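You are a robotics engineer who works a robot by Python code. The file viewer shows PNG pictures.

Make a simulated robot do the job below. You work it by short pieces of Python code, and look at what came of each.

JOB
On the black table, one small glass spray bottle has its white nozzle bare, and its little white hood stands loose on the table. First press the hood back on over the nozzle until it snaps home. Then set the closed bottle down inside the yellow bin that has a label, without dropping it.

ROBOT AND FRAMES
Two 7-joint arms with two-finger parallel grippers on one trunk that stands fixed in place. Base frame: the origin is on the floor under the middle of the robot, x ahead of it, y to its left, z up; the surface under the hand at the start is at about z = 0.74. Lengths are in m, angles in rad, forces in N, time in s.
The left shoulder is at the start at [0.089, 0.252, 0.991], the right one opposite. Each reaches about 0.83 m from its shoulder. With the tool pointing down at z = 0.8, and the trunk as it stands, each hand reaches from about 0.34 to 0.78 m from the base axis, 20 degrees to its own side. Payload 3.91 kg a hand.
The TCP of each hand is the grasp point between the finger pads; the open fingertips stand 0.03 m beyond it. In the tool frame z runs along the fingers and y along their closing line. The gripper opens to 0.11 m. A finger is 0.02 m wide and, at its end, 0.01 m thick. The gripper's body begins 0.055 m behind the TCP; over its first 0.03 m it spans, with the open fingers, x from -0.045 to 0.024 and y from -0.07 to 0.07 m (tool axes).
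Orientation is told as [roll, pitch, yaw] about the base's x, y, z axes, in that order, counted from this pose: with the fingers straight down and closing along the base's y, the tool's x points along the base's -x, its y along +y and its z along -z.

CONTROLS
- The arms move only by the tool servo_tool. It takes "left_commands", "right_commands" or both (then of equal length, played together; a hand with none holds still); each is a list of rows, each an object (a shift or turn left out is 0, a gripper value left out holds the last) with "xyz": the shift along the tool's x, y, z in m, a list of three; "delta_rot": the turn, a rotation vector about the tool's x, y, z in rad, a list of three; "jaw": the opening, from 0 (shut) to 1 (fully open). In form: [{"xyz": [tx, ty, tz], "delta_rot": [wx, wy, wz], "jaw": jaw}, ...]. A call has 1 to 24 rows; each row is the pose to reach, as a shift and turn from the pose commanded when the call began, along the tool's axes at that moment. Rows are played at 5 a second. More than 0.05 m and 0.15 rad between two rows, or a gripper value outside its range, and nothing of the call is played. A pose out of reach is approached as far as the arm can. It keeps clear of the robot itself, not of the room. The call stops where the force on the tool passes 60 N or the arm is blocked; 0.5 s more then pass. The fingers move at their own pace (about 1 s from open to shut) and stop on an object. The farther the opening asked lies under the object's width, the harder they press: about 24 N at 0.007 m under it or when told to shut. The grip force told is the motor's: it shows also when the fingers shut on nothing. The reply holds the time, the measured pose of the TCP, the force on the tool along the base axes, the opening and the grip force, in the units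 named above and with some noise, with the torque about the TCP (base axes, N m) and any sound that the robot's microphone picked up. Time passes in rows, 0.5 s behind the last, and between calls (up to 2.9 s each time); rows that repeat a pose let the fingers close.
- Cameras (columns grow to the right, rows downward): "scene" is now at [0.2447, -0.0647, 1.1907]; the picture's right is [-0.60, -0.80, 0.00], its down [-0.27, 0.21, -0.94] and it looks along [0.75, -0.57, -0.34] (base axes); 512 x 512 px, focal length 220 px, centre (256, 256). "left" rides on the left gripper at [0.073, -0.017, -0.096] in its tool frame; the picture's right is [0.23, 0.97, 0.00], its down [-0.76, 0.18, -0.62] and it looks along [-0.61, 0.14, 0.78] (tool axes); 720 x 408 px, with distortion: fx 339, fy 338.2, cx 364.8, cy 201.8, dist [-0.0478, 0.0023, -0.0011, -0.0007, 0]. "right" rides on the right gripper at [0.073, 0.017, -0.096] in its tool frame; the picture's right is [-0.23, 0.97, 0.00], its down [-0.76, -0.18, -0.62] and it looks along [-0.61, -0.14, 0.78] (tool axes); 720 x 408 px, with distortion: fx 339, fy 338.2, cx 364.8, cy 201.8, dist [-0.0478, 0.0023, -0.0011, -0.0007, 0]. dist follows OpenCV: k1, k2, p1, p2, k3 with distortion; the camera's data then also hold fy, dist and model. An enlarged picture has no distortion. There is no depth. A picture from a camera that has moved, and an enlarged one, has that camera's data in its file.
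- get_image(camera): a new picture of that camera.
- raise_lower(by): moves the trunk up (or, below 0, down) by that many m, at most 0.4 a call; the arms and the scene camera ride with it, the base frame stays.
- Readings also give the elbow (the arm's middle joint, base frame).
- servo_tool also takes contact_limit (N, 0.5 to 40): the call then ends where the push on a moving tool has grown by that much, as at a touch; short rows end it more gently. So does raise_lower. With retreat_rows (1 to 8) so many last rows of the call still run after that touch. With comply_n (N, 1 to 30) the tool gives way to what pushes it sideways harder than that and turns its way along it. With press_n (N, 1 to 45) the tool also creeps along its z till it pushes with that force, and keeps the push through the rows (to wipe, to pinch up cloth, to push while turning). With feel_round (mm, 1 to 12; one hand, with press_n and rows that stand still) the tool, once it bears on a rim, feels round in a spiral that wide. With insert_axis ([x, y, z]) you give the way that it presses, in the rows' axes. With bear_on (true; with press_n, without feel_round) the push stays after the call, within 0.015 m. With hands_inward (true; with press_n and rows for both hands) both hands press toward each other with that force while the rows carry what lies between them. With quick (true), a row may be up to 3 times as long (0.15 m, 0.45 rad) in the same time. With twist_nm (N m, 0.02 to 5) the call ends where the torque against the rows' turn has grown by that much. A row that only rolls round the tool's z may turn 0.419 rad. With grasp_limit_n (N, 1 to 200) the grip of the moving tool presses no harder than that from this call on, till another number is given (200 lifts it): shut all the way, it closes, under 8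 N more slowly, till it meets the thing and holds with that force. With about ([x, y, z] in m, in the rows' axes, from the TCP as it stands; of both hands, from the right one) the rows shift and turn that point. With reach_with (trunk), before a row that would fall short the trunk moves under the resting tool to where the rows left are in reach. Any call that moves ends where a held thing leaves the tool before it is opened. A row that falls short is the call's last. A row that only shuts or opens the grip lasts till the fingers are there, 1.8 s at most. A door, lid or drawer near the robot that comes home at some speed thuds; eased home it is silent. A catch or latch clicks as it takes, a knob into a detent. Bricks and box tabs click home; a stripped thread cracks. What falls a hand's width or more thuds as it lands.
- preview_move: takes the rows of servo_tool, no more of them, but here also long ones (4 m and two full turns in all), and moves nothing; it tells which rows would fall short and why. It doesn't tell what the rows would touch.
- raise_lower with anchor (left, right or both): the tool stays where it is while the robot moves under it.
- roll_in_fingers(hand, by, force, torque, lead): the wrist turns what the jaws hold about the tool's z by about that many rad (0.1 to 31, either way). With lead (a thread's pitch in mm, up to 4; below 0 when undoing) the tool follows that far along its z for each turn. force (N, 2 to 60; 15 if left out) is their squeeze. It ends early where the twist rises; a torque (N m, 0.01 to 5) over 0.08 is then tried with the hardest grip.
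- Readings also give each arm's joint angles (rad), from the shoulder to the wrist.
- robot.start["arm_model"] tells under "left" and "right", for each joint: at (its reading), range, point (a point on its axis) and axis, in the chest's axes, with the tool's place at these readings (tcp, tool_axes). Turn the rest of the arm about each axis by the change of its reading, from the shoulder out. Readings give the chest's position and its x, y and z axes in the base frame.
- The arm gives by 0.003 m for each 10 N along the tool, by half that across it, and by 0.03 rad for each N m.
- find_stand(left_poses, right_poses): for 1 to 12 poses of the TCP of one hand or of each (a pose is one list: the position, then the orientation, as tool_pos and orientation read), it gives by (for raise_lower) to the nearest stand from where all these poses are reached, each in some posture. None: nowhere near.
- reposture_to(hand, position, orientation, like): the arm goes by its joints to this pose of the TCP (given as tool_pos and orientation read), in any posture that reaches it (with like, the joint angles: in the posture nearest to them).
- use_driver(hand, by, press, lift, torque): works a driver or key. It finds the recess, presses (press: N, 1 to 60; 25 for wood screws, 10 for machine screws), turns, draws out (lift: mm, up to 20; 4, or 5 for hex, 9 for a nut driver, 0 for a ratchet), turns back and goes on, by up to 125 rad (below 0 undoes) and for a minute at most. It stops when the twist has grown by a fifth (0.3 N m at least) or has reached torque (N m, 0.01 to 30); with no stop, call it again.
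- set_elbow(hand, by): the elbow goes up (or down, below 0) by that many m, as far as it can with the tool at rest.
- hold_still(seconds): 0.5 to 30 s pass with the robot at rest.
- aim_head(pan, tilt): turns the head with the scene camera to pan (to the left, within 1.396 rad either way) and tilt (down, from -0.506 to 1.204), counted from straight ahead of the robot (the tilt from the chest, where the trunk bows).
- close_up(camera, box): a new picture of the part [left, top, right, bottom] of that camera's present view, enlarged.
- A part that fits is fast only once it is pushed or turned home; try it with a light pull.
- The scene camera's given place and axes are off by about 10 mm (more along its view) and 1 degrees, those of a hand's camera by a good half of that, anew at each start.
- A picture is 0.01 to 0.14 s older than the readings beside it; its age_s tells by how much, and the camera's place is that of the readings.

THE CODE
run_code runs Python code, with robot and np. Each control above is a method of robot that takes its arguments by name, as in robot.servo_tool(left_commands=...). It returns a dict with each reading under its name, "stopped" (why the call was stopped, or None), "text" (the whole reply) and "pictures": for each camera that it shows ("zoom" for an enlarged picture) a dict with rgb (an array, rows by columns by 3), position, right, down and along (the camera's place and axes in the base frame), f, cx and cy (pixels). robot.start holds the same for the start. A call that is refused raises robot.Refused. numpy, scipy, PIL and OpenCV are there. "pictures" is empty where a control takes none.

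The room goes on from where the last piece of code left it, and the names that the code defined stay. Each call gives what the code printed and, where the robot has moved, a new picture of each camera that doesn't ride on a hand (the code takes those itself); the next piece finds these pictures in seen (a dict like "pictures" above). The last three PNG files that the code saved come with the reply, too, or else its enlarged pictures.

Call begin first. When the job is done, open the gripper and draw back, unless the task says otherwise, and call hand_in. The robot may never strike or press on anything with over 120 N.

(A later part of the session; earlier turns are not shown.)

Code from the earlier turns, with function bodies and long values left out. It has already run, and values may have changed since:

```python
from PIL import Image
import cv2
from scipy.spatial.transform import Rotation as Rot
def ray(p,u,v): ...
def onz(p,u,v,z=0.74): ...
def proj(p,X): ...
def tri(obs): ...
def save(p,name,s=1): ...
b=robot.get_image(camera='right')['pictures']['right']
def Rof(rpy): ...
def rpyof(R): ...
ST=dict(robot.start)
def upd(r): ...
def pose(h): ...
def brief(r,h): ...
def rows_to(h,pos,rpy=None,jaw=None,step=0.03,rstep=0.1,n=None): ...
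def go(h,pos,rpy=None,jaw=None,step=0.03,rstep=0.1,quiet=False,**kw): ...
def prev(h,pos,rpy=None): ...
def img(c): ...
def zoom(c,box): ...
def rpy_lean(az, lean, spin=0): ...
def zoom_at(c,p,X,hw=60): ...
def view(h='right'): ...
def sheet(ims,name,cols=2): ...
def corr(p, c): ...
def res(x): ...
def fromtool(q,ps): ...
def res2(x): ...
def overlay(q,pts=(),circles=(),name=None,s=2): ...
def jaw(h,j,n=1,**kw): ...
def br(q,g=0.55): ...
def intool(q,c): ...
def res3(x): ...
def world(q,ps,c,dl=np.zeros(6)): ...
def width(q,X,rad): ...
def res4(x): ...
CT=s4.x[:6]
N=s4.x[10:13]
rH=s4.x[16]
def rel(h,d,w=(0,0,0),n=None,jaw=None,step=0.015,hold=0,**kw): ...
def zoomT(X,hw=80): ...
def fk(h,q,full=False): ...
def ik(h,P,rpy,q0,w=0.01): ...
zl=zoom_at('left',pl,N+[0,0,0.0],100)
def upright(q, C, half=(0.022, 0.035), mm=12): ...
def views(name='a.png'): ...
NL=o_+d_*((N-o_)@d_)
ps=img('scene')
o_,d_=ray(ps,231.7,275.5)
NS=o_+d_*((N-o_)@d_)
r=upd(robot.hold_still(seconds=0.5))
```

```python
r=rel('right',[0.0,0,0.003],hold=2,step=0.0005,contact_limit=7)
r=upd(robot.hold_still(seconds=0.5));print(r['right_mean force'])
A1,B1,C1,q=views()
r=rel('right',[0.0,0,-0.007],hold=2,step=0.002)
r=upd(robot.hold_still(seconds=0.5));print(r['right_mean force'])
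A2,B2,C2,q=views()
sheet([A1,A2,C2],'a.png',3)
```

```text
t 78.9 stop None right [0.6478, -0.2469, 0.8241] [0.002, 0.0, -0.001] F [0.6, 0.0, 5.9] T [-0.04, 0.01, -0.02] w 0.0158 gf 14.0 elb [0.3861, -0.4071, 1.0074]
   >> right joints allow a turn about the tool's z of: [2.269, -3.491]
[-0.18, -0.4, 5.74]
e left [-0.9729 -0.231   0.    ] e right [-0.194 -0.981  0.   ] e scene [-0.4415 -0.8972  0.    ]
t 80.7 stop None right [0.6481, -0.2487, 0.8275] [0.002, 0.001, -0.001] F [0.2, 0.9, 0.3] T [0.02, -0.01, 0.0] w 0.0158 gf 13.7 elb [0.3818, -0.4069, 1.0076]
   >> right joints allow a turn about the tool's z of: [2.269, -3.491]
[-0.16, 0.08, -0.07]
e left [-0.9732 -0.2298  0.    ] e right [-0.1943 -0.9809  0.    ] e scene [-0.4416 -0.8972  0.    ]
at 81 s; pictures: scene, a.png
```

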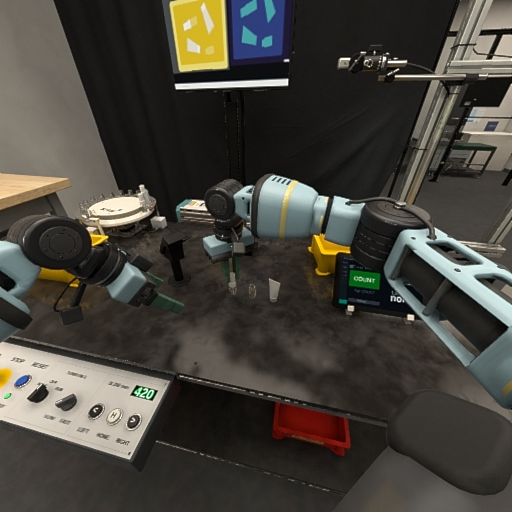

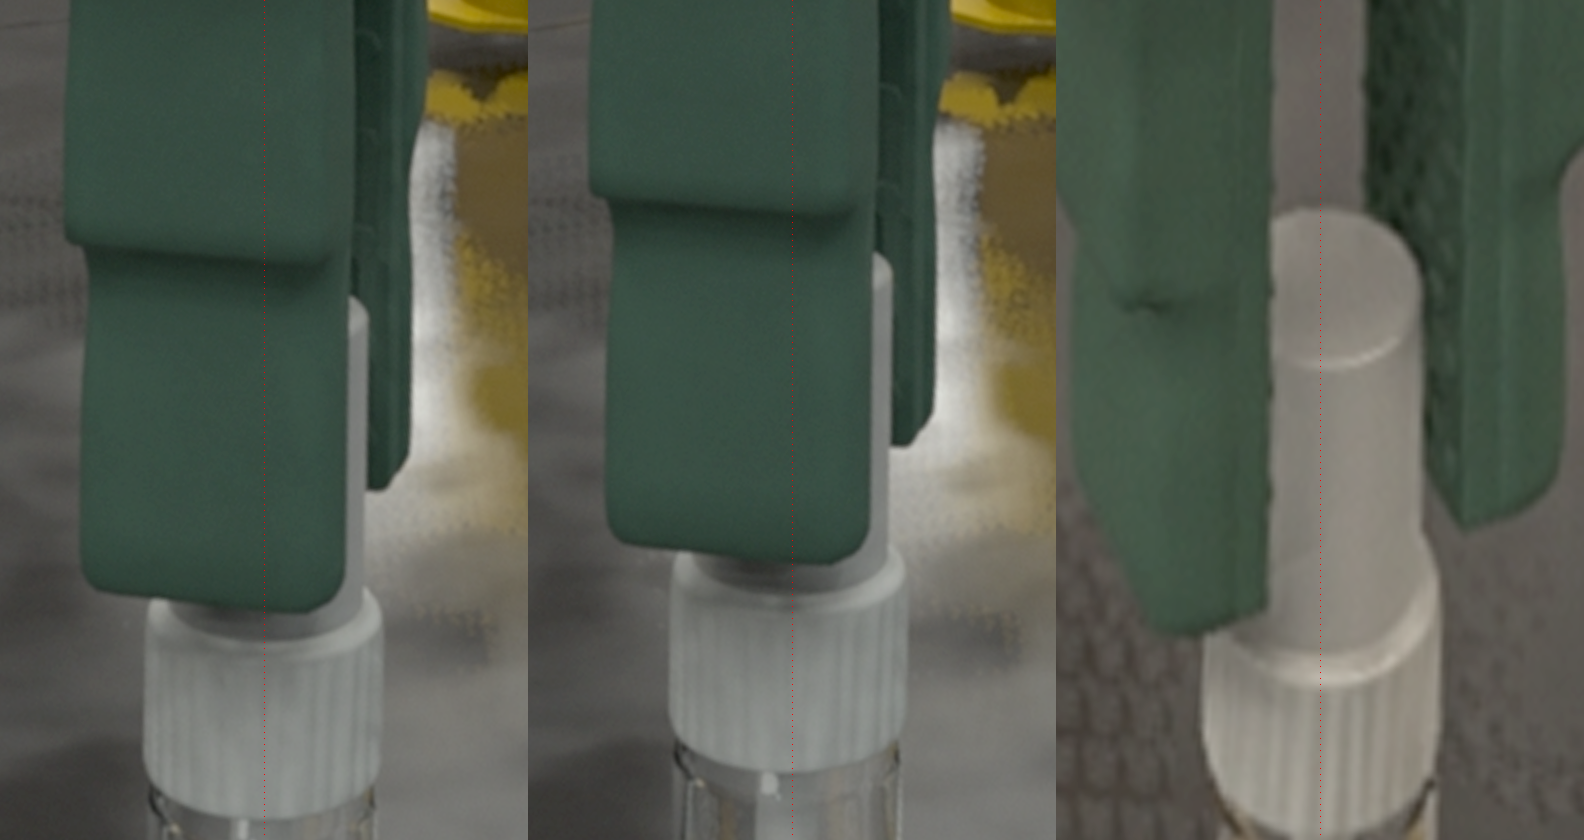

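```python
r=rel('right',[0.0,0,0.0052],hold=2,step=0.001,contact_limit=2)
r=upd(robot.hold_still(seconds=0.5));print(r['right_mean force'])
if r['right_mean force'][2]>0.6 or r['right_tool_pos'][2]<0.8252:
    r=jaw('right',0.2,2)
    r=jaw('right',0.4,2)
    r=rel('right',[0.0,0,-0.07],step=0.01)
A1,B1,C1,q=views()
```

```text
t 83.1 stop stopped in row 7 (right hand): the force on the tool changed by as much as was asked; the commanded pose now lies on the row's line, as far along as the tool got right [0.6474, -0.2465, 0.8243] [0.002, 0.001, -0.001] F [-0.2, 0.0, 0.1] T [-0.01, -0.01, 0.02] w 0.0158 gf 14.0 elb [0.3843, -0.4078, 1.0046]
   >> right joints allow a turn about the tool's z of: [2.269, -3.491]
   >> stopped in row 7 (right hand): the force on the tool changed by as much as was asked; the commanded pose now lies on the row's line, as far along as the tool got
[0.21, 0.25, 0.49]
t 84.4 stop None right [0.6474, -0.2465, 0.8242] [0.0, 0.002, -0.002] F [-0.2, -0.4, -1.1] T [-0.01, 0.03, -0.01] w 0.0246 gf 0.0 elb [0.3843, -0.4078, 1.0046]
   >> right joints allow a turn about the tool's z of: [2.269, -3.491]
t 85.2 stop None right [0.6474, -0.2465, 0.8242] [0.0, 0.002, -0.002] F [0.3, -0.5, -0.2] T [-0.02, -0.02, 0.06] w 0.0442 gf 0.1 elb [0.3843, -0.4078, 1.0046]
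   >> right joints allow a turn about the tool's z of: [2.269, -3.491]
t 87.1 stop None right [0.647, -0.2464, 0.8932] [0.0, 0.002, -0.002] F [-0.8, 0.2, -1.3] T [0.03, 0.0, 0.01] w 0.0442 gf 0.0 elb [0.3869, -0.4005, 1.0349]
   >> right joints allow a turn about the tool's z of: [2.269, -3.491]
e left [-0.9732 -0.2301  0.    ] e right [-0.1991 -0.98    0.    ] e scene [-0.4416 -0.8972  0.    ]
at 87 s; pictures: scene, a.png
```

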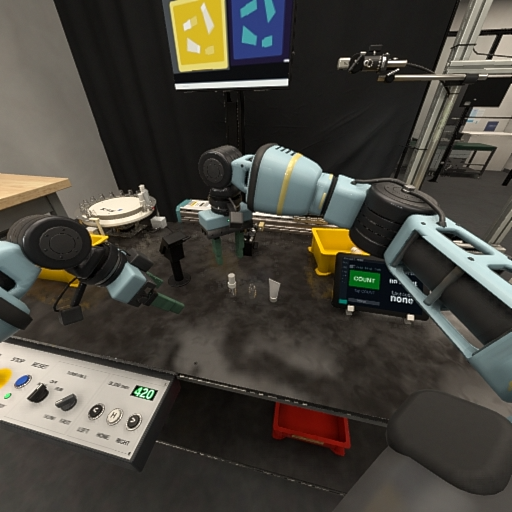

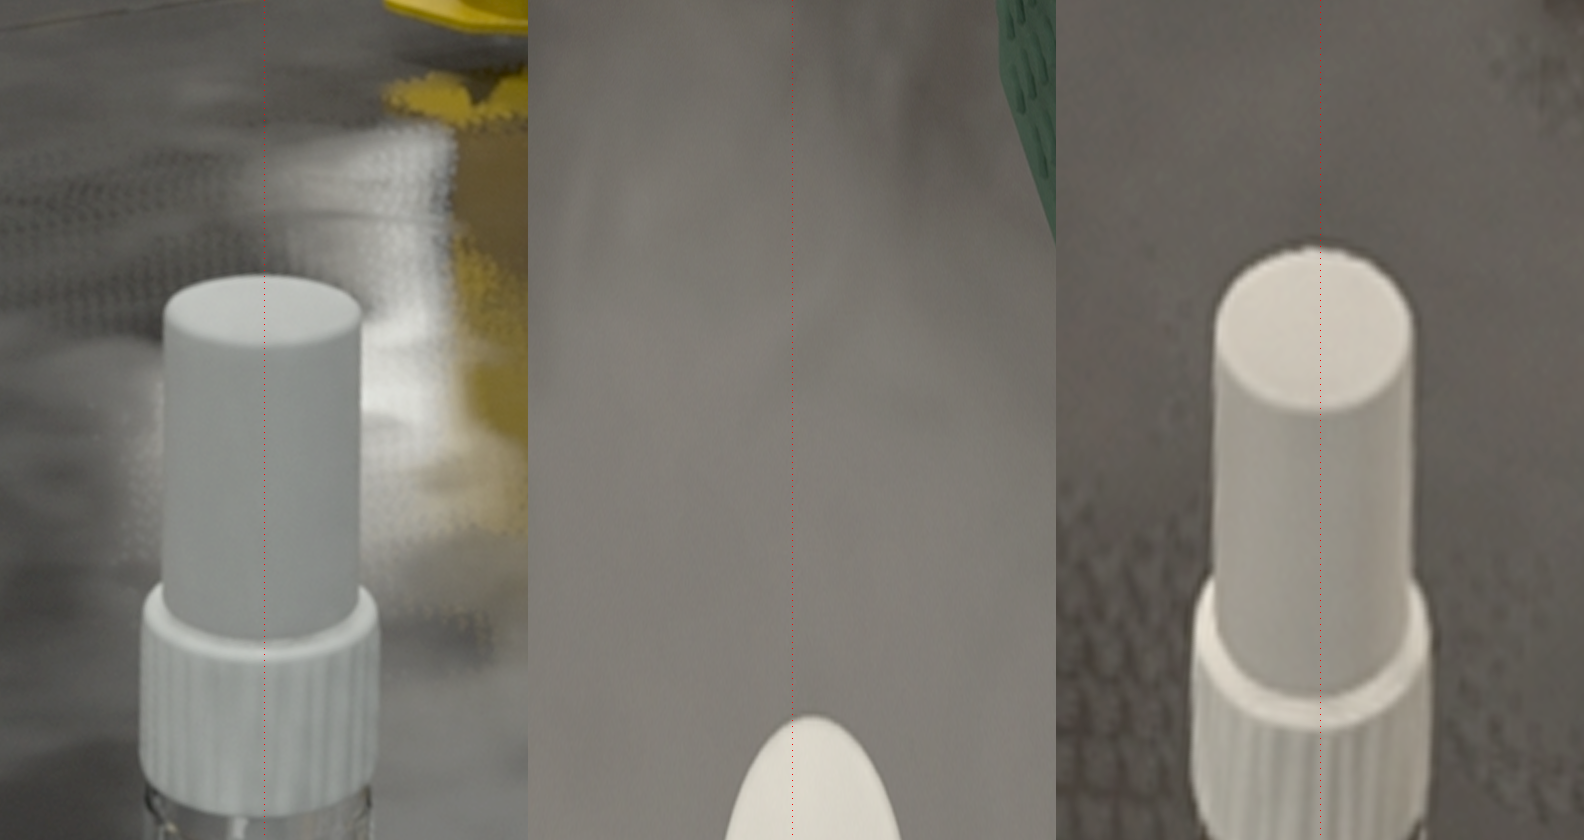

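```python
BV=[]
def wimg():
    r=upd(robot.hold_still(seconds=0.5));p=img('right');return world(p,pose('right'),CT)
r=go('right',[0.62,-0.30,0.96],[0,0,0],step=0.025,jaw=1.0)
r=go('right',[0.58,-0.50,0.965],rpy_lean(-0.9,0.1),step=0.02);print(r['right_joint angles'])
BV.append(wimg());save(BV[-1],'a.png',2)
r=go('right',[0.55,-0.63,0.965],rpy_lean(-0.6,0.15),step=0.02);print(r['right_joint angles'])
BV.append(wimg());save(BV[-1],'b.png',2)
```

```text
t 88.4 stop None right [0.6224, -0.3002, 0.9608] [0.0, 0.0, -0.002] F [0.5, -0.6, 0.6] T [-0.01, -0.02, -0.01] w 0.1099 gf 0.1 elb [0.3571, -0.4365, 1.0624]
   >> right joints allow a turn about the tool's z of: [2.443, -3.491]
t 90.9 stop None right [0.5805, -0.4998, 0.964] [0.006, -0.102, -0.902] F [-0.7, -0.3, 0.0] T [-0.02, 0.0, 0.02] w 0.1099 gf 0.1 elb [0.2762, -0.5226, 1.0529]
   >> right joints allow a turn about the tool's z of: [1.92, -4.014]
[2.436, 1.033, -1.478, 1.251, 1.504, -1.848, 1.101]
t 93.2 stop None right [0.549, -0.634, 0.9668] [0.003, -0.145, -0.598] F [0.0, -0.7, 0.1] T [0.01, 0.03, 0.02] w 0.1099 gf 0.0 elb [0.2457, -0.5451, 1.0509]
   >> right joints allow a turn about the tool's z of: [2.618, -3.316]
[2.443, 1.143, -1.433, 0.997, 1.395, -1.801, 0.421]
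at 94 s; pictures: scene, a.png, b.png
```

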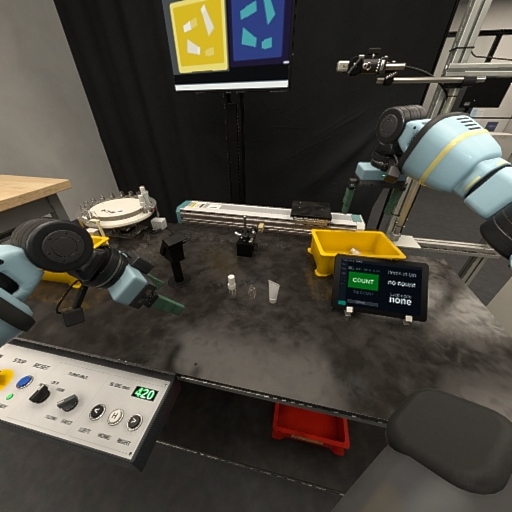

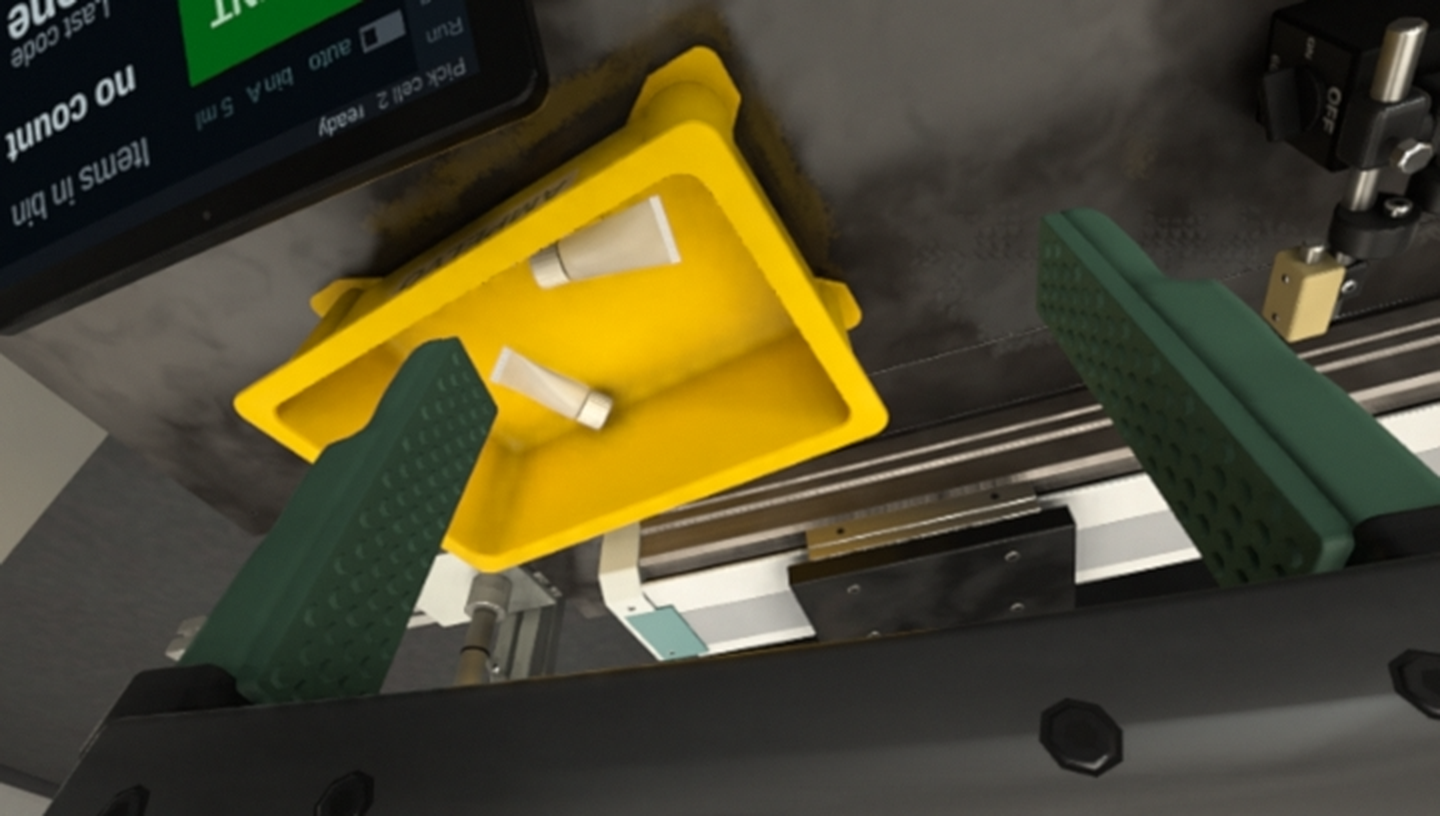

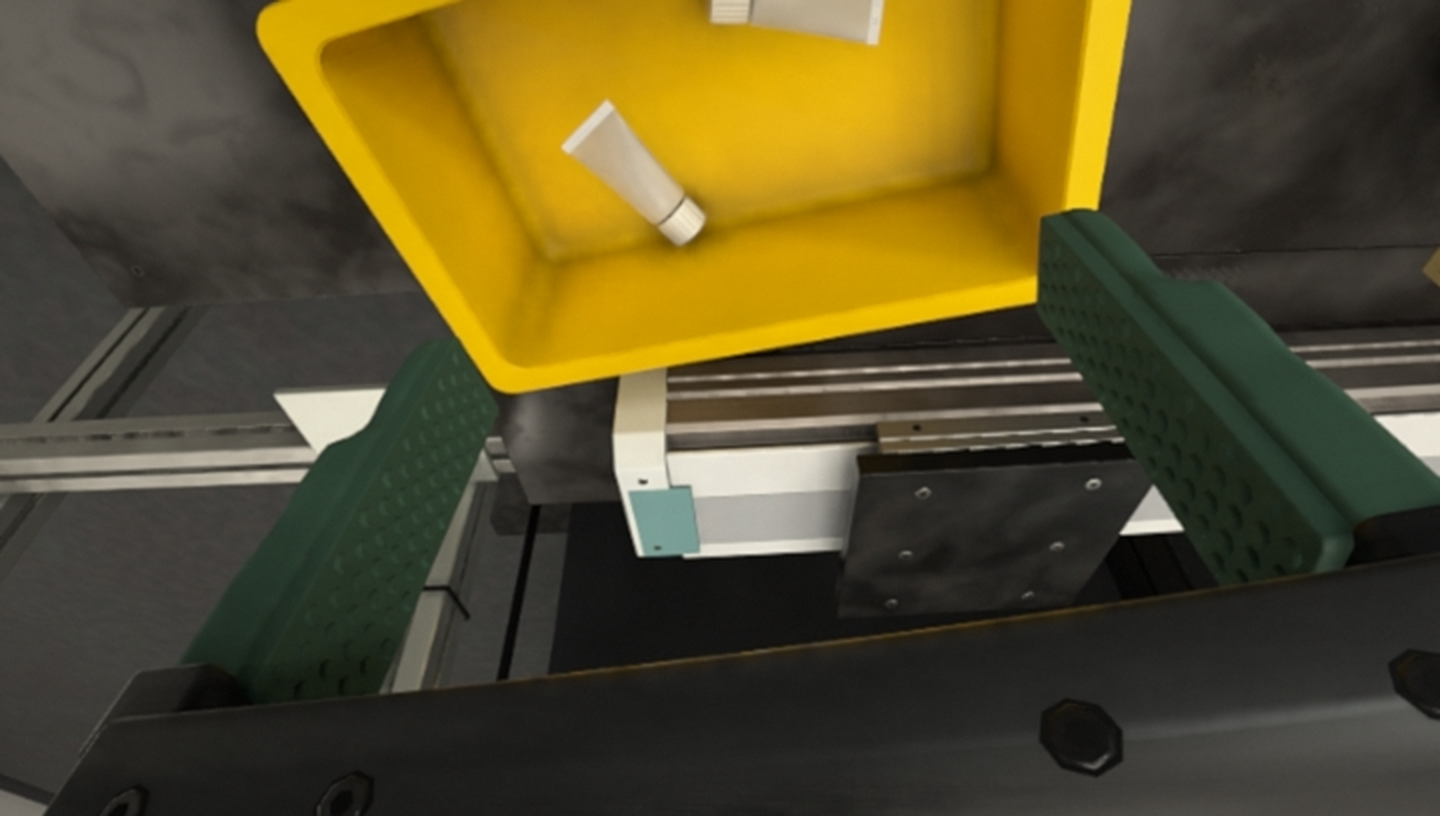

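```python
def t2(a,b): return tri([(BV[0],a[0]/2,a[1]/2),(BV[1],b[0]/2,b[1]/2)])
for n,a_,b_ in (('rim near right',(235,404),(258,30)),('rim far right',(490,571),(510,392)),('B tail1',(505,347),(607,100)),('B tail2',(490,380),(562,148)),('A tail',(680,261),(877,44)),('B cap',(606,415),(693,234)),('floor far right',(522,455),(552,262)),('floor far left',(797,330),(997,172))):
    print(n,*t2(a_,b_))
zr_=0.825
for n,uv in dict(nl=(712,122),fl=(888,425),inl=(692,175),ifl=(851,415),inr=(277,412)).items(): print(n,onz(BV[0],uv[0]/2,uv[1]/2,zr_))
for n,uv in dict(A1=(660,196),A2=(535,275)).items(): print(n,onz(BV[0],uv[0]/2,uv[1]/2,0.755))
b0=world(b,(np.array(robot.start['right_tool_pos']),Rof(robot.start['right_orientation'])),CT)
print('tablet corner',tri([(BV[0],540/2,100/2),(b0,380,181)]))
print('tablet corner2',tri([(BV[0],8/2,333/2),(b0,205,92)]))
print('rim nl',tri([(BV[0],712/2,122/2),(b0,386,196)]))
```

```text
rim near right [ 0.4351 -0.7188  0.8169] [array([0.3, 0.1]), array([-0.4, -0.4])]
rim far right [ 0.5709 -0.8017  0.822 ] [array([0.1, 0.1]), array([-0.1, -0.1])]
B tail1 [ 0.5393 -0.694   0.7492] [array([-0.5, -0.5]), array([0.5, 0.9])]
B tail2 [ 0.5373 -0.7271  0.7444] [array([-0.2, -0.2]), array([0.2, 0.4])]
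A tail [ 0.605  -0.6018  0.7518] [array([-0.3, -0.3]), array([0.2, 0.5])]
B cap [ 0.6063 -0.7167  0.7544] [array([0.1, 0.1]), array([-0. , -0.1])]
floor far right [ 0.569  -0.7842  0.7437] [array([-0.9, -1. ]), array([0.9, 1.5])]
floor far left [ 0.6655 -0.5956  0.784 ] [array([1. , 1.5]), array([-0.7, -2. ])]
nl [ 0.5788 -0.5072  0.825 ]
fl [ 0.7099 -0.5986  0.825 ]
inl [ 0.5802 -0.5261  0.825 ]
ifl [ 0.6907 -0.6002  0.825 ]
inr [ 0.4562 -0.7058  0.825 ]
A1 [ 0.5832 -0.5724  0.755 ]
A2 [ 0.5431 -0.6374  0.755 ]
tablet corner (array([ 0.5294, -0.5074,  0.8565]), [array([-0.3, -4.9]), array([-1.4,  1.2])])
tablet corner2 (array([ 0.3762, -0.6675,  0.8526]), [array([-0.4, -1.3]), array([-0.5,  0.7])])
rim nl (array([ 0.5785, -0.5064,  0.8239]), [array([ 0. , -1.9]), array([-0.6,  0.5])])
at 94 s; pictures: none, as the robot has not moved
```

```python
az_bin=-0.608
def tcp_for(G,o): return np.array(G)-Rof(o)@[0,0,0.016]
for lean in (0.1,0.2,0.3):
    o=rpy_lean(az_bin,lean)
    for z in (0.783,0.91):
        P=tcp_for([0.615,-0.637,z],o);q_,e_=ik('right',P,o,np.array(ST['right_joint angles']))
        print(lean,z,P,q_,round(e_,3));prev('right',P,o)
```

```text
0.1 0.783 [ 0.6137 -0.6361  0.7989] [ 2.1533  0.9019 -1.4351  0.5637  1.4464 -1.4991  0.267 ] 0.0
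every row is in reach
0.1 0.91 [ 0.6137 -0.6361  0.9259] [ 2.4303  0.7265 -1.4731  0.2238  1.3547 -1.6871  0.0892] 0.004
every row is in reach
0.2 0.783 [ 0.6124 -0.6352  0.7987] [ 2.138   1.0247 -1.4573  0.8178  1.4285 -1.4051  0.4043] 0.0
every row is in reach
0.2 0.91 [ 0.6124 -0.6352  0.9257] [ 2.3966  0.9473 -1.4486  0.6853  1.3586 -1.6444  0.3225] 0.0
every row is in reach
0.3 0.783 [ 0.6111 -0.6343  0.7983] [ 2.129   1.1101 -1.4799  0.994   1.3854 -1.309   0.5091] 0.0
every row is in reach
0.3 0.91 [ 0.6111 -0.6343  0.9253] [ 2.3763  1.0507 -1.4412  0.9001  1.3341 -1.5708  0.4306] 0.0
every row is in reach
at 94 s; pictures: scene
```

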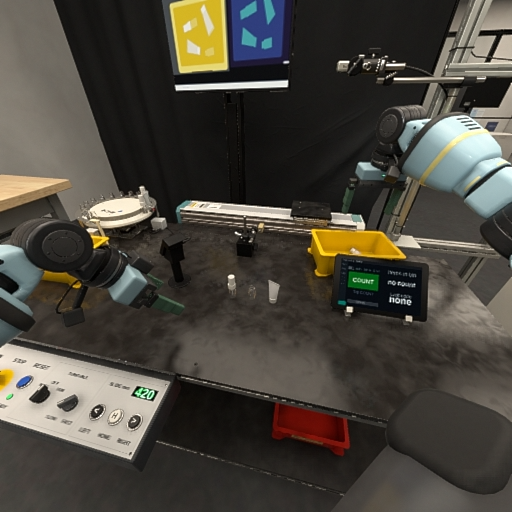

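```python
LEAN=0.2
og=rpy_lean(0,LEAN);BX=np.array([0.6475,-0.247])
r=go('right',[0.60,-0.45,0.965],rpy_lean(-0.4,LEAN),step=0.025,jaw=0.38)
r=go('right',tcp_for([*BX,0.92],og),og,step=0.025)
r=go('right',tcp_for([*BX,0.838],og),og,step=0.015)
r=upd(robot.hold_still(seconds=0.5))
def bottle_overlay(name,s=2,BX=BX,z0=0.739):
    tp,R=pose('right')
    q=zoomT(R.T@(np.r_[BX,z0+0.05]-tp),130)
    qw=dict(q);qw['position']=tp+R@q['position']
    for k in('right','down','along'):qw[k]=R@q[k]
    overlay(qw,[],[(np.r_[BX,z0+0.070],rH),(np.r_[BX,z0+0.0465],0.010),(np.r_[BX,z0],0.0095)],name,s)
    return qw
qw=bottle_overlay('a.png')
```

```text
t 95.8 stop None right [0.5986, -0.4482, 0.9626] [-0.003, -0.205, -0.393] F [-1.2, -0.3, -0.1] T [-0.03, -0.03, 0.0] w 0.0522 gf 0.0 elb [0.2825, -0.5151, 1.0505]
   >> right joints allow a turn about the tool's z of: [2.269, -3.665]
t 98.1 stop None right [0.645, -0.2459, 0.9378] [-0.001, -0.194, -0.006] F [-0.3, 0.1, -0.4] T [0.02, -0.03, 0.02] w 0.0421 gf 0.0 elb [0.3674, -0.4215, 1.0523]
   >> right joints allow a turn about the tool's z of: [2.269, -3.665]
t 99.8 stop None right [0.6445, -0.2472, 0.8521] [0.005, -0.2, -0.001] F [0.3, 0.4, 0.0] T [0.02, -0.02, -0.01] w 0.0421 gf 0.1 elb [0.3626, -0.442, 1.0103]
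   >> right joints allow a turn about the tool's z of: [2.269, -3.665]
at 100 s; pictures: scene, a.png
```

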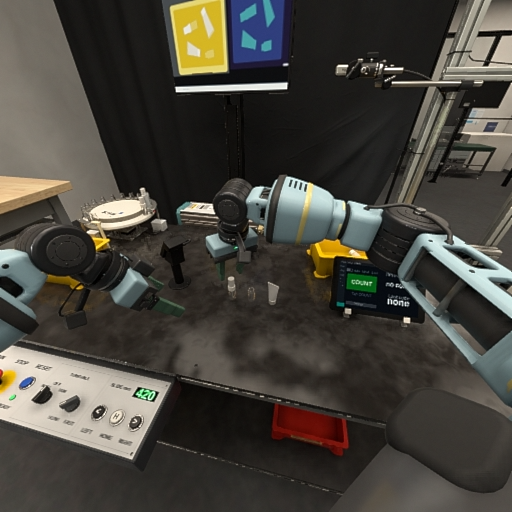

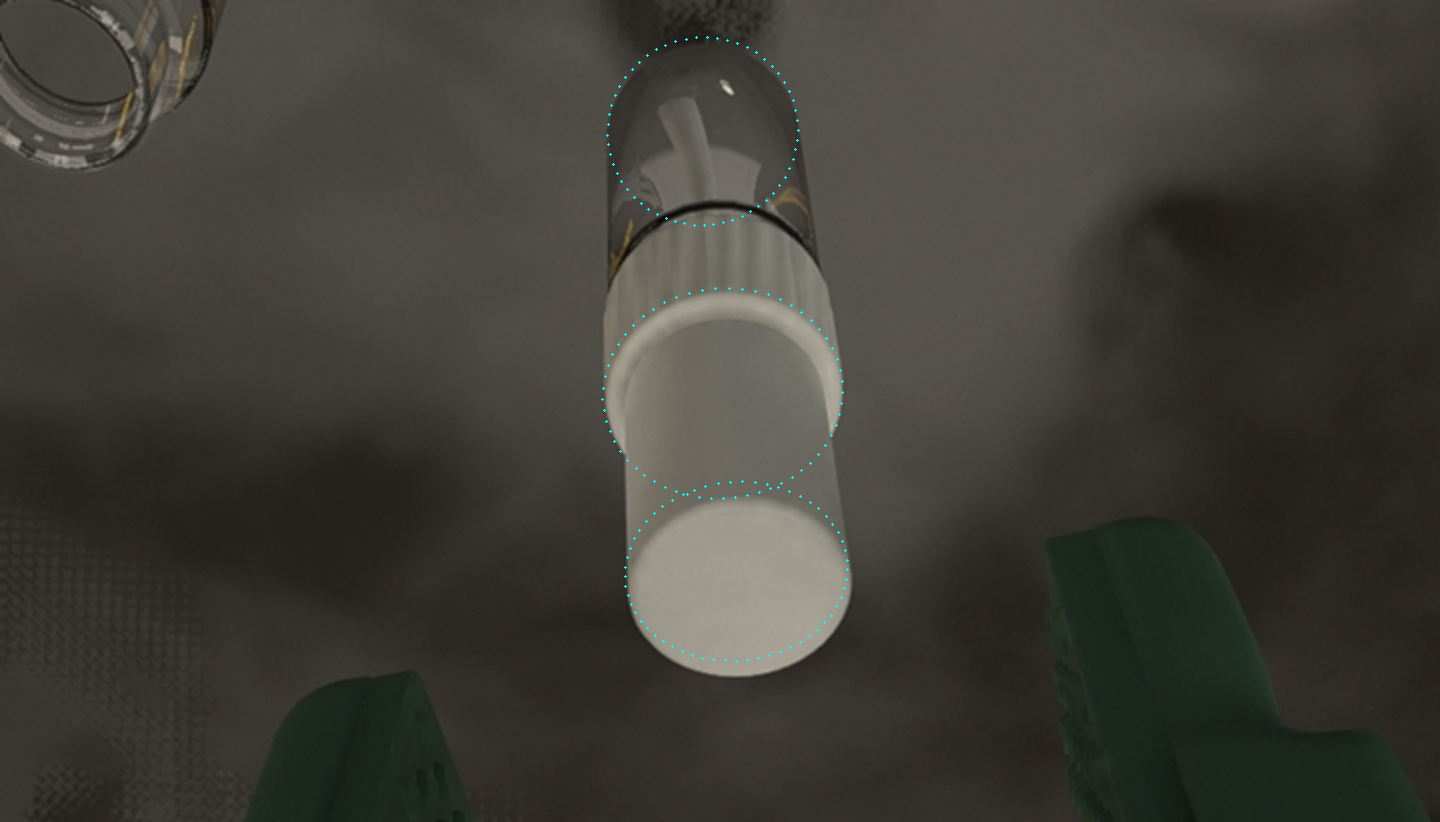

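```python
def relb(h,d,**kw):
    p,R=pose(h);return rel(h,R.T@np.array(d,float),**kw)
tp,R=pose('right');d=tcp_for([*BX,0.779],og)-tp;print(d)
r=relb('right',d,step=0.005,hold=1,contact_limit=3)
r=upd(robot.hold_still(seconds=0.5));brief(r,'right')
qw=bottle_overlay('a.png')
pl=img('left');zl=zoom_at('left',pl,NL-[0,0,0.025],130);A,e=upright(zl,NL-[0,0,0.025],(0.05,0.05),8);Image.fromarray(A).save('b.png')
```

```text
[-0.0004  0.0002 -0.0573]
t 103.2 stop None right [0.6436, -0.247, 0.7947] [0.005, -0.2, -0.001] F [0.3, 0.8, 0.1] T [0.01, -0.01, -0.02] w 0.0421 gf 0.0 elb [0.3598, -0.4361, 0.9826]
   >> right joints allow a turn about the tool's z of: [2.269, -3.665]
t 103.7 stop None right [0.6437, -0.2469, 0.7952] [0.005, -0.2, -0.001] F [-1.0, 0.0, 1.1] T [0.03, 0.01, 0.0] w 0.0421 gf 0.1 elb [0.3598, -0.4361, 0.9826]
at 104 s; pictures: scene, a.png, b.png
```

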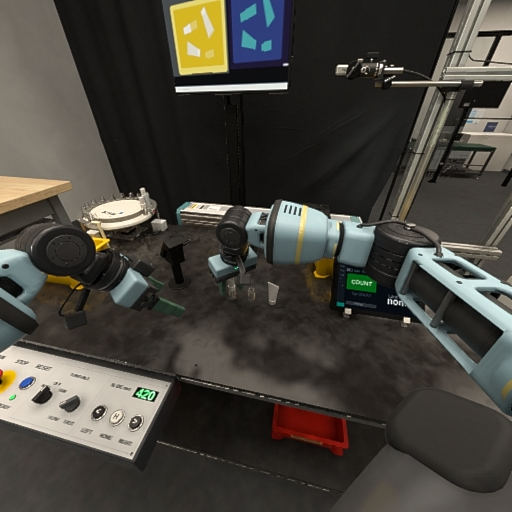

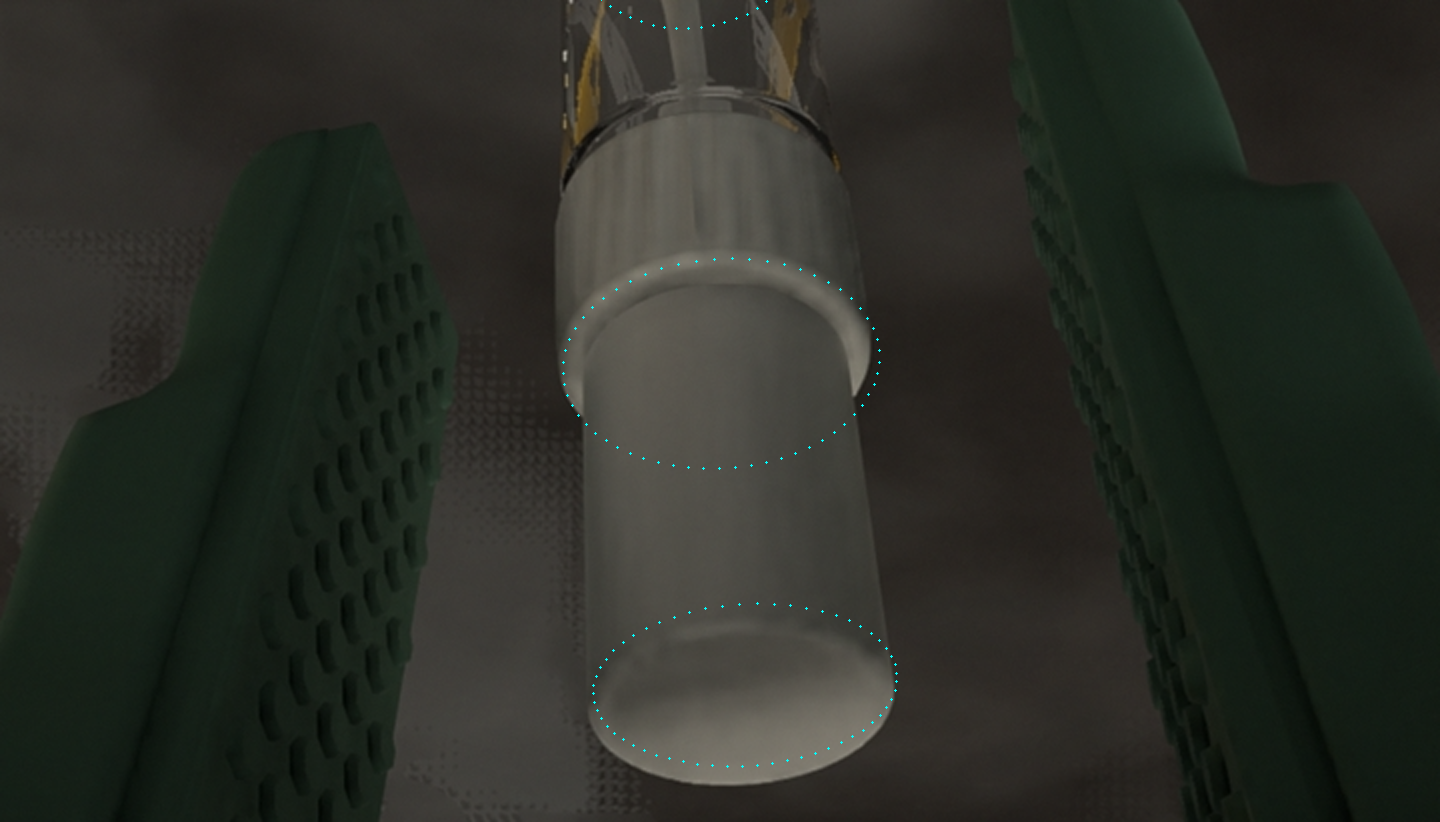

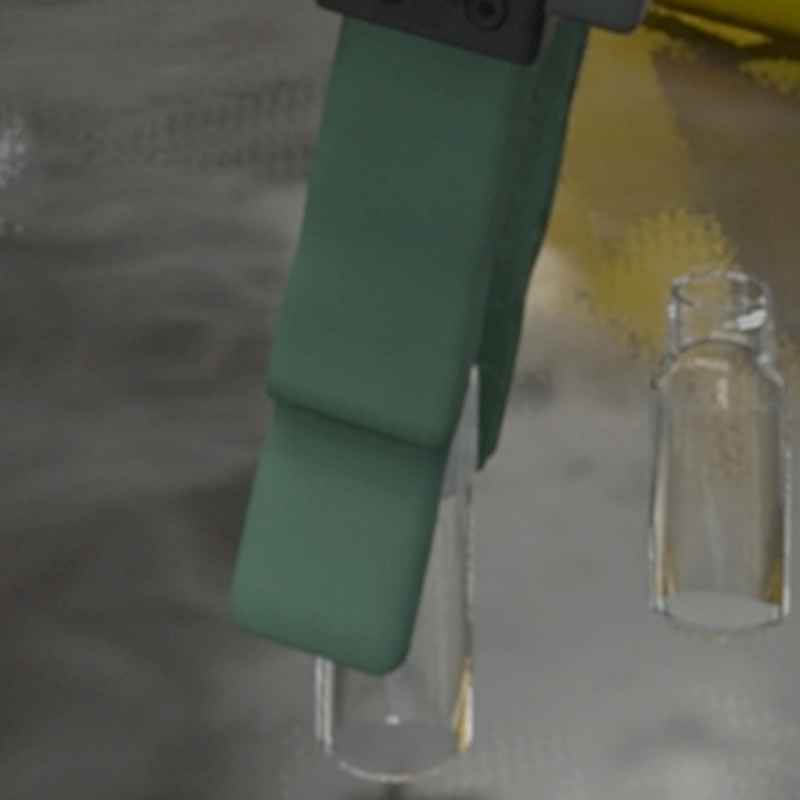

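```python
r=jaw('right',0.24,1)
r=jaw('right',0.0,2,grasp_limit_n=12)
r=upd(robot.hold_still(seconds=0.5));brief(r,'right')
Pg,Rg=pose('right')
q1=zoomT(np.array([0,0,0.02]),170)
r=relb('right',[0,0,0.02],step=0.005,hold=1)
pl=img('left');zl=zoom_at('left',pl,NL-[0,0,0.025],130);A,e=upright(zl,NL-[0,0,0.025],(0.04,0.05),8);Image.fromarray(A).save('b.png')
r=relb('right',[0,0,0.11],step=0.015,hold=1)
q2=zoomT(np.array([0,0,0.02]),170)
sheet([br(q1,0.7),br(q2,0.7)],'a.png')
```

```text
t 104.4 stop None right [0.6438, -0.2462, 0.7945] [0.005, -0.2, -0.001] F [0.2, 0.1, -0.8] T [0.0, -0.02, -0.01] w 0.0262 gf 0.1 elb [0.3598, -0.4361, 0.9826]
   >> right joints allow a turn about the tool's z of: [2.269, -3.665]
t 105.4 stop None right [0.6437, -0.2462, 0.7946] [0.005, -0.2, -0.001] F [-0.7, 0.5, 0.3] T [-0.02, 0.02, 0.0] w 0.0194 gf 11.6 elb [0.3598, -0.4361, 0.9826]
   >> right joints allow a turn about the tool's z of: [2.269, -3.665]
t 105.9 stop None right [0.6437, -0.2462, 0.7946] [0.005, -0.2, -0.001] F [0.6, 0.5, 0.3] T [0.01, 0.0, -0.02] w 0.0194 gf 12.0 elb [0.3598, -0.4361, 0.9826]
t 107.0 stop None right [0.6446, -0.2463, 0.8145] [0.005, -0.2, -0.001] F [-0.5, 0.1, -0.3] T [0.02, 0.02, 0.0] w 0.0194 gf 11.7 elb [0.3637, -0.4381, 0.9939]
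   >> right joints allow a turn about the tool's z of: [2.269, -3.665]
t 109.1 stop None right [0.6435, -0.248, 0.9264] [0.005, -0.2, -0.001] F [0.9, -0.6, 0.2] T [-0.01, -0.03, 0.05] w 0.0194 gf 12.0 elb [0.3654, -0.4299, 1.0417]
   >> right joints allow a turn about the tool's z of: [2.269, -3.665]
at 109 s; pictures: scene, b.png, a.png
```

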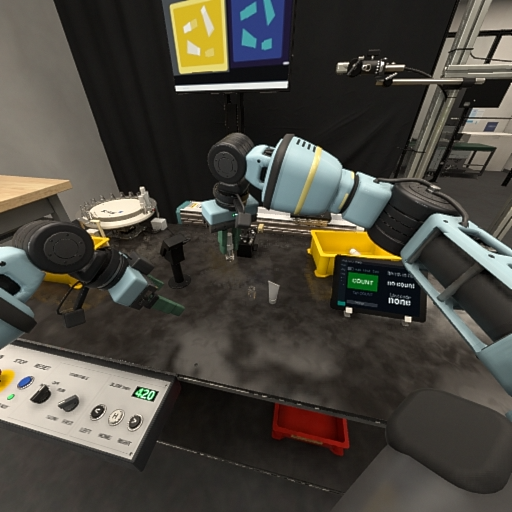

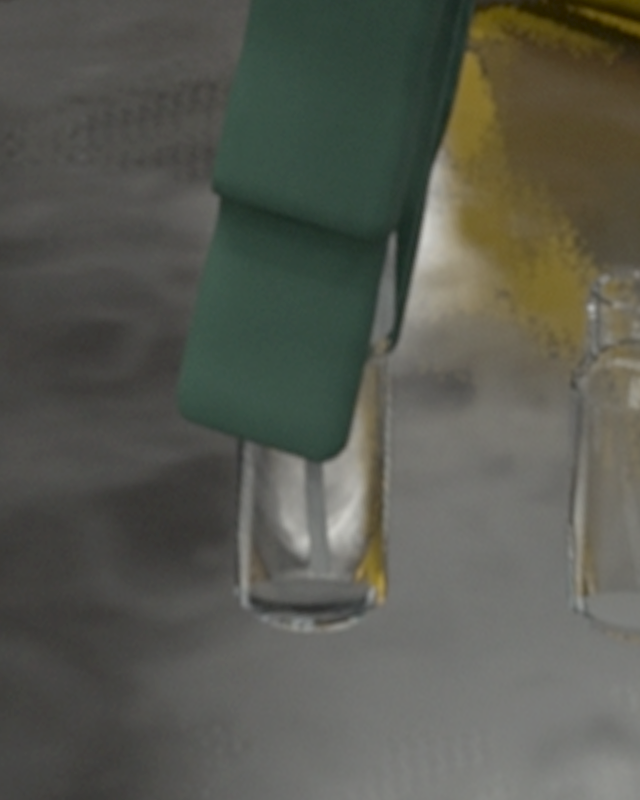

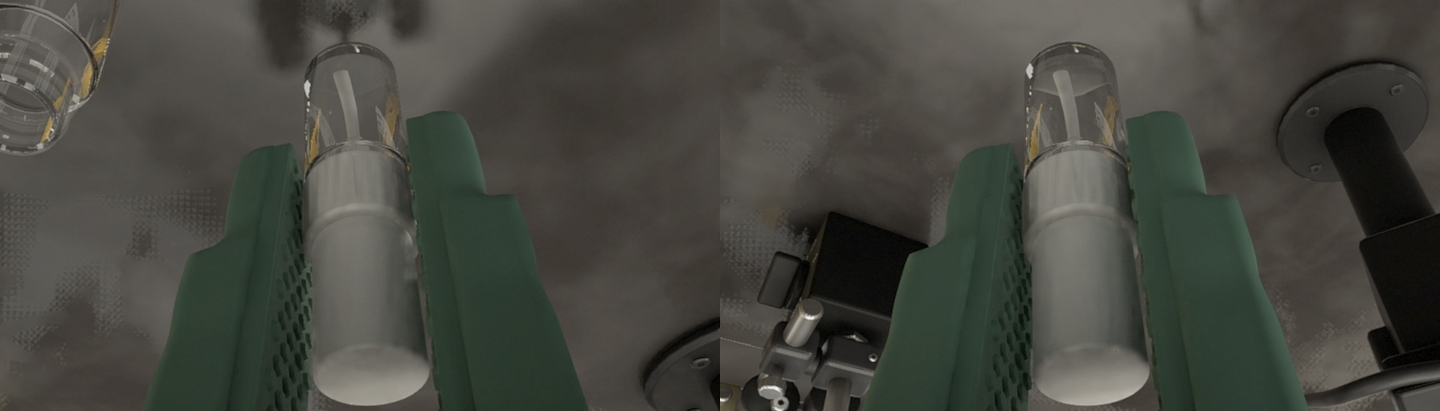

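```python
ob=rpyof(Rot.from_rotvec([0,0,az_bin]).as_matrix()@Rg);print(ob)
SP=np.array([0.616,-0.638])
r=go('right',tcp_for([*SP,0.912],ob),ob,step=0.02);print(r['right_joint angles'])
if not r['stopped']:
    r=relb('right',[0,0,-0.05],step=0.006,hold=1,contact_limit=4)
w=wimg();brief(ST,'right');tp,R=pose('right')
bot=tp+R@Rg.T@(np.r_[BX,0.739]-Pg);print('bottle bottom',bot)
overlay(w,[],[(np.r_[bot[:2],0.743],0.01),(bot,0.0095)],'a.png');
```

```text
[ 0.005 -0.2   -0.609]
t 113.6 stop None right [0.6146, -0.6356, 0.9282] [0.006, -0.202, -0.605] F [0.3, 0.1, 0.0] T [0.01, 0.0, 0.01] w 0.0194 gf 12.0 elb [0.3047, -0.5028, 1.0459]
   >> right joints allow a turn about the tool's z of: [2.618, -3.316]
[2.311, 0.934, -1.37, 0.665, 1.318, -1.621, 0.312]
t 116.0 stop None right [0.6145, -0.6353, 0.8784] [0.006, -0.202, -0.605] F [1.3, 0.1, 0.3] T [-0.04, -0.01, 0.0] w 0.0194 gf 11.6 elb [0.2976, -0.5145, 1.0223]
   >> right joints allow a turn about the tool's z of: [2.618, -3.316]
t 116.5 stop None right [0.6143, -0.6355, 0.8786] [0.006, -0.202, -0.605] F [-0.1, -0.4, 0.2] T [0.0, -0.01, 0.03] w 0.0194 gf 11.8 elb [0.2976, -0.5145, 1.0223]
bottle bottom [ 0.6171 -0.6383  0.823 ]
at 116 s; pictures: scene, a.png
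```

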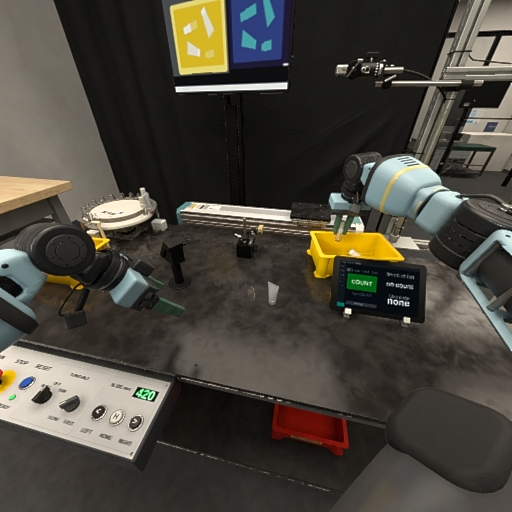

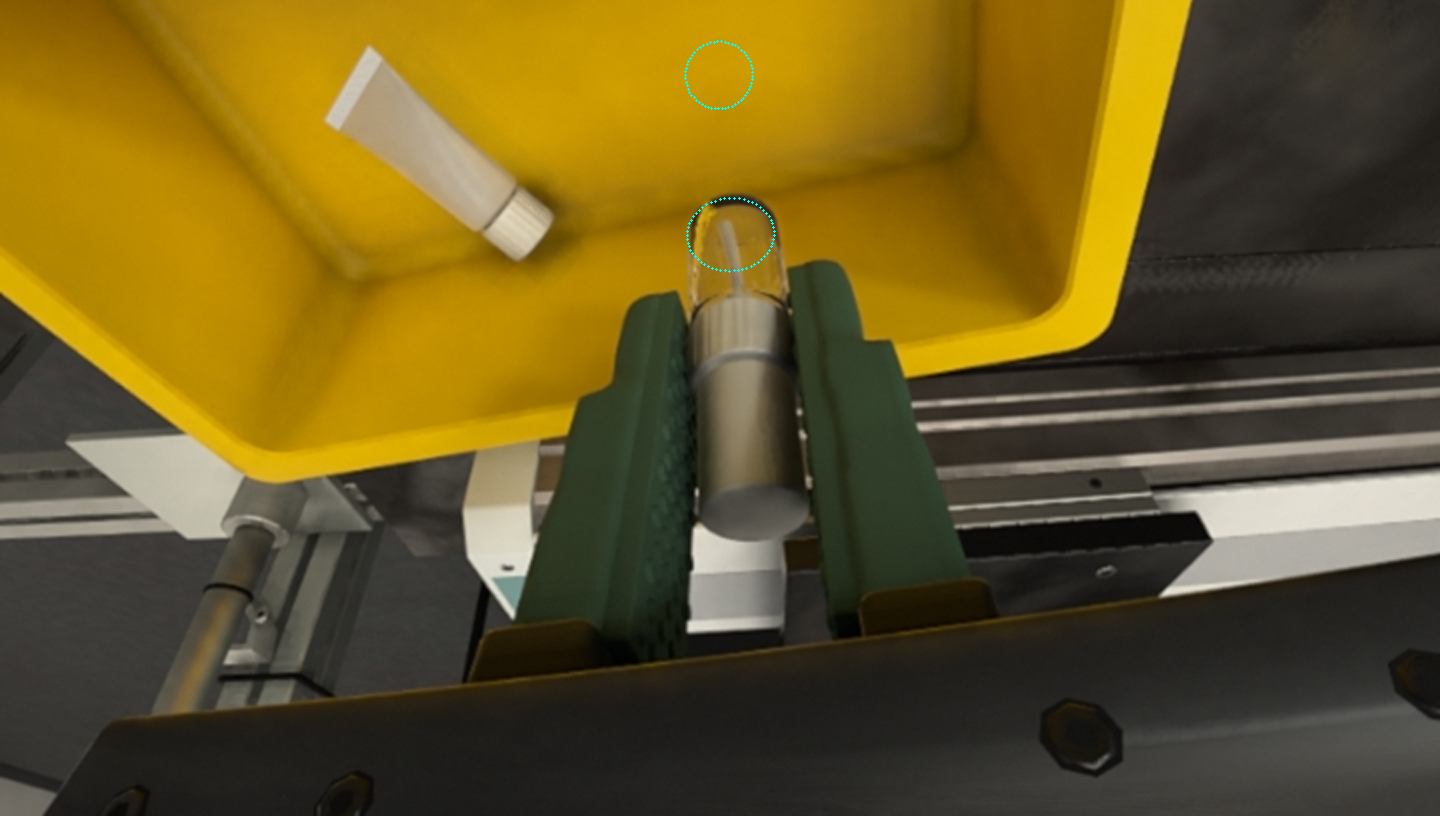

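```python
r=relb('right',[-0.0008,0.0006,-0.067],step=0.005,hold=1,contact_limit=3)
w=wimg();brief(ST,'right');tp,R=pose('right')
bot=tp+R@Rg.T@(np.r_[BX,0.739]-Pg);print('bottle bottom',bot)
overlay(w,[],[(np.r_[bot[:2],0.743],0.01)],'a.png');
zs=zoom('scene',[300,180,430,310]);save(zs,'b.png',1.5)
```

```text
t 119.7 stop None right [0.614, -0.6354, 0.81] [0.006, -0.202, -0.605] F [-0.2, 0.6, -0.1] T [0.01, -0.02, -0.02] w 0.0194 gf 12.2 elb [0.2894, -0.5146, 0.9955]
   >> right joints allow a turn about the tool's z of: [2.618, -3.316]
t 120.2 stop None right [0.6139, -0.6354, 0.8101] [0.006, -0.202, -0.605] F [0.3, 0.0, 0.3] T [0.0, -0.02, 0.0] w 0.0194 gf 12.1 elb [0.2894, -0.5146, 0.9955]
bottle bottom [ 0.6167 -0.6382  0.7545]
at 120 s; pictures: scene, a.png, b.png
```

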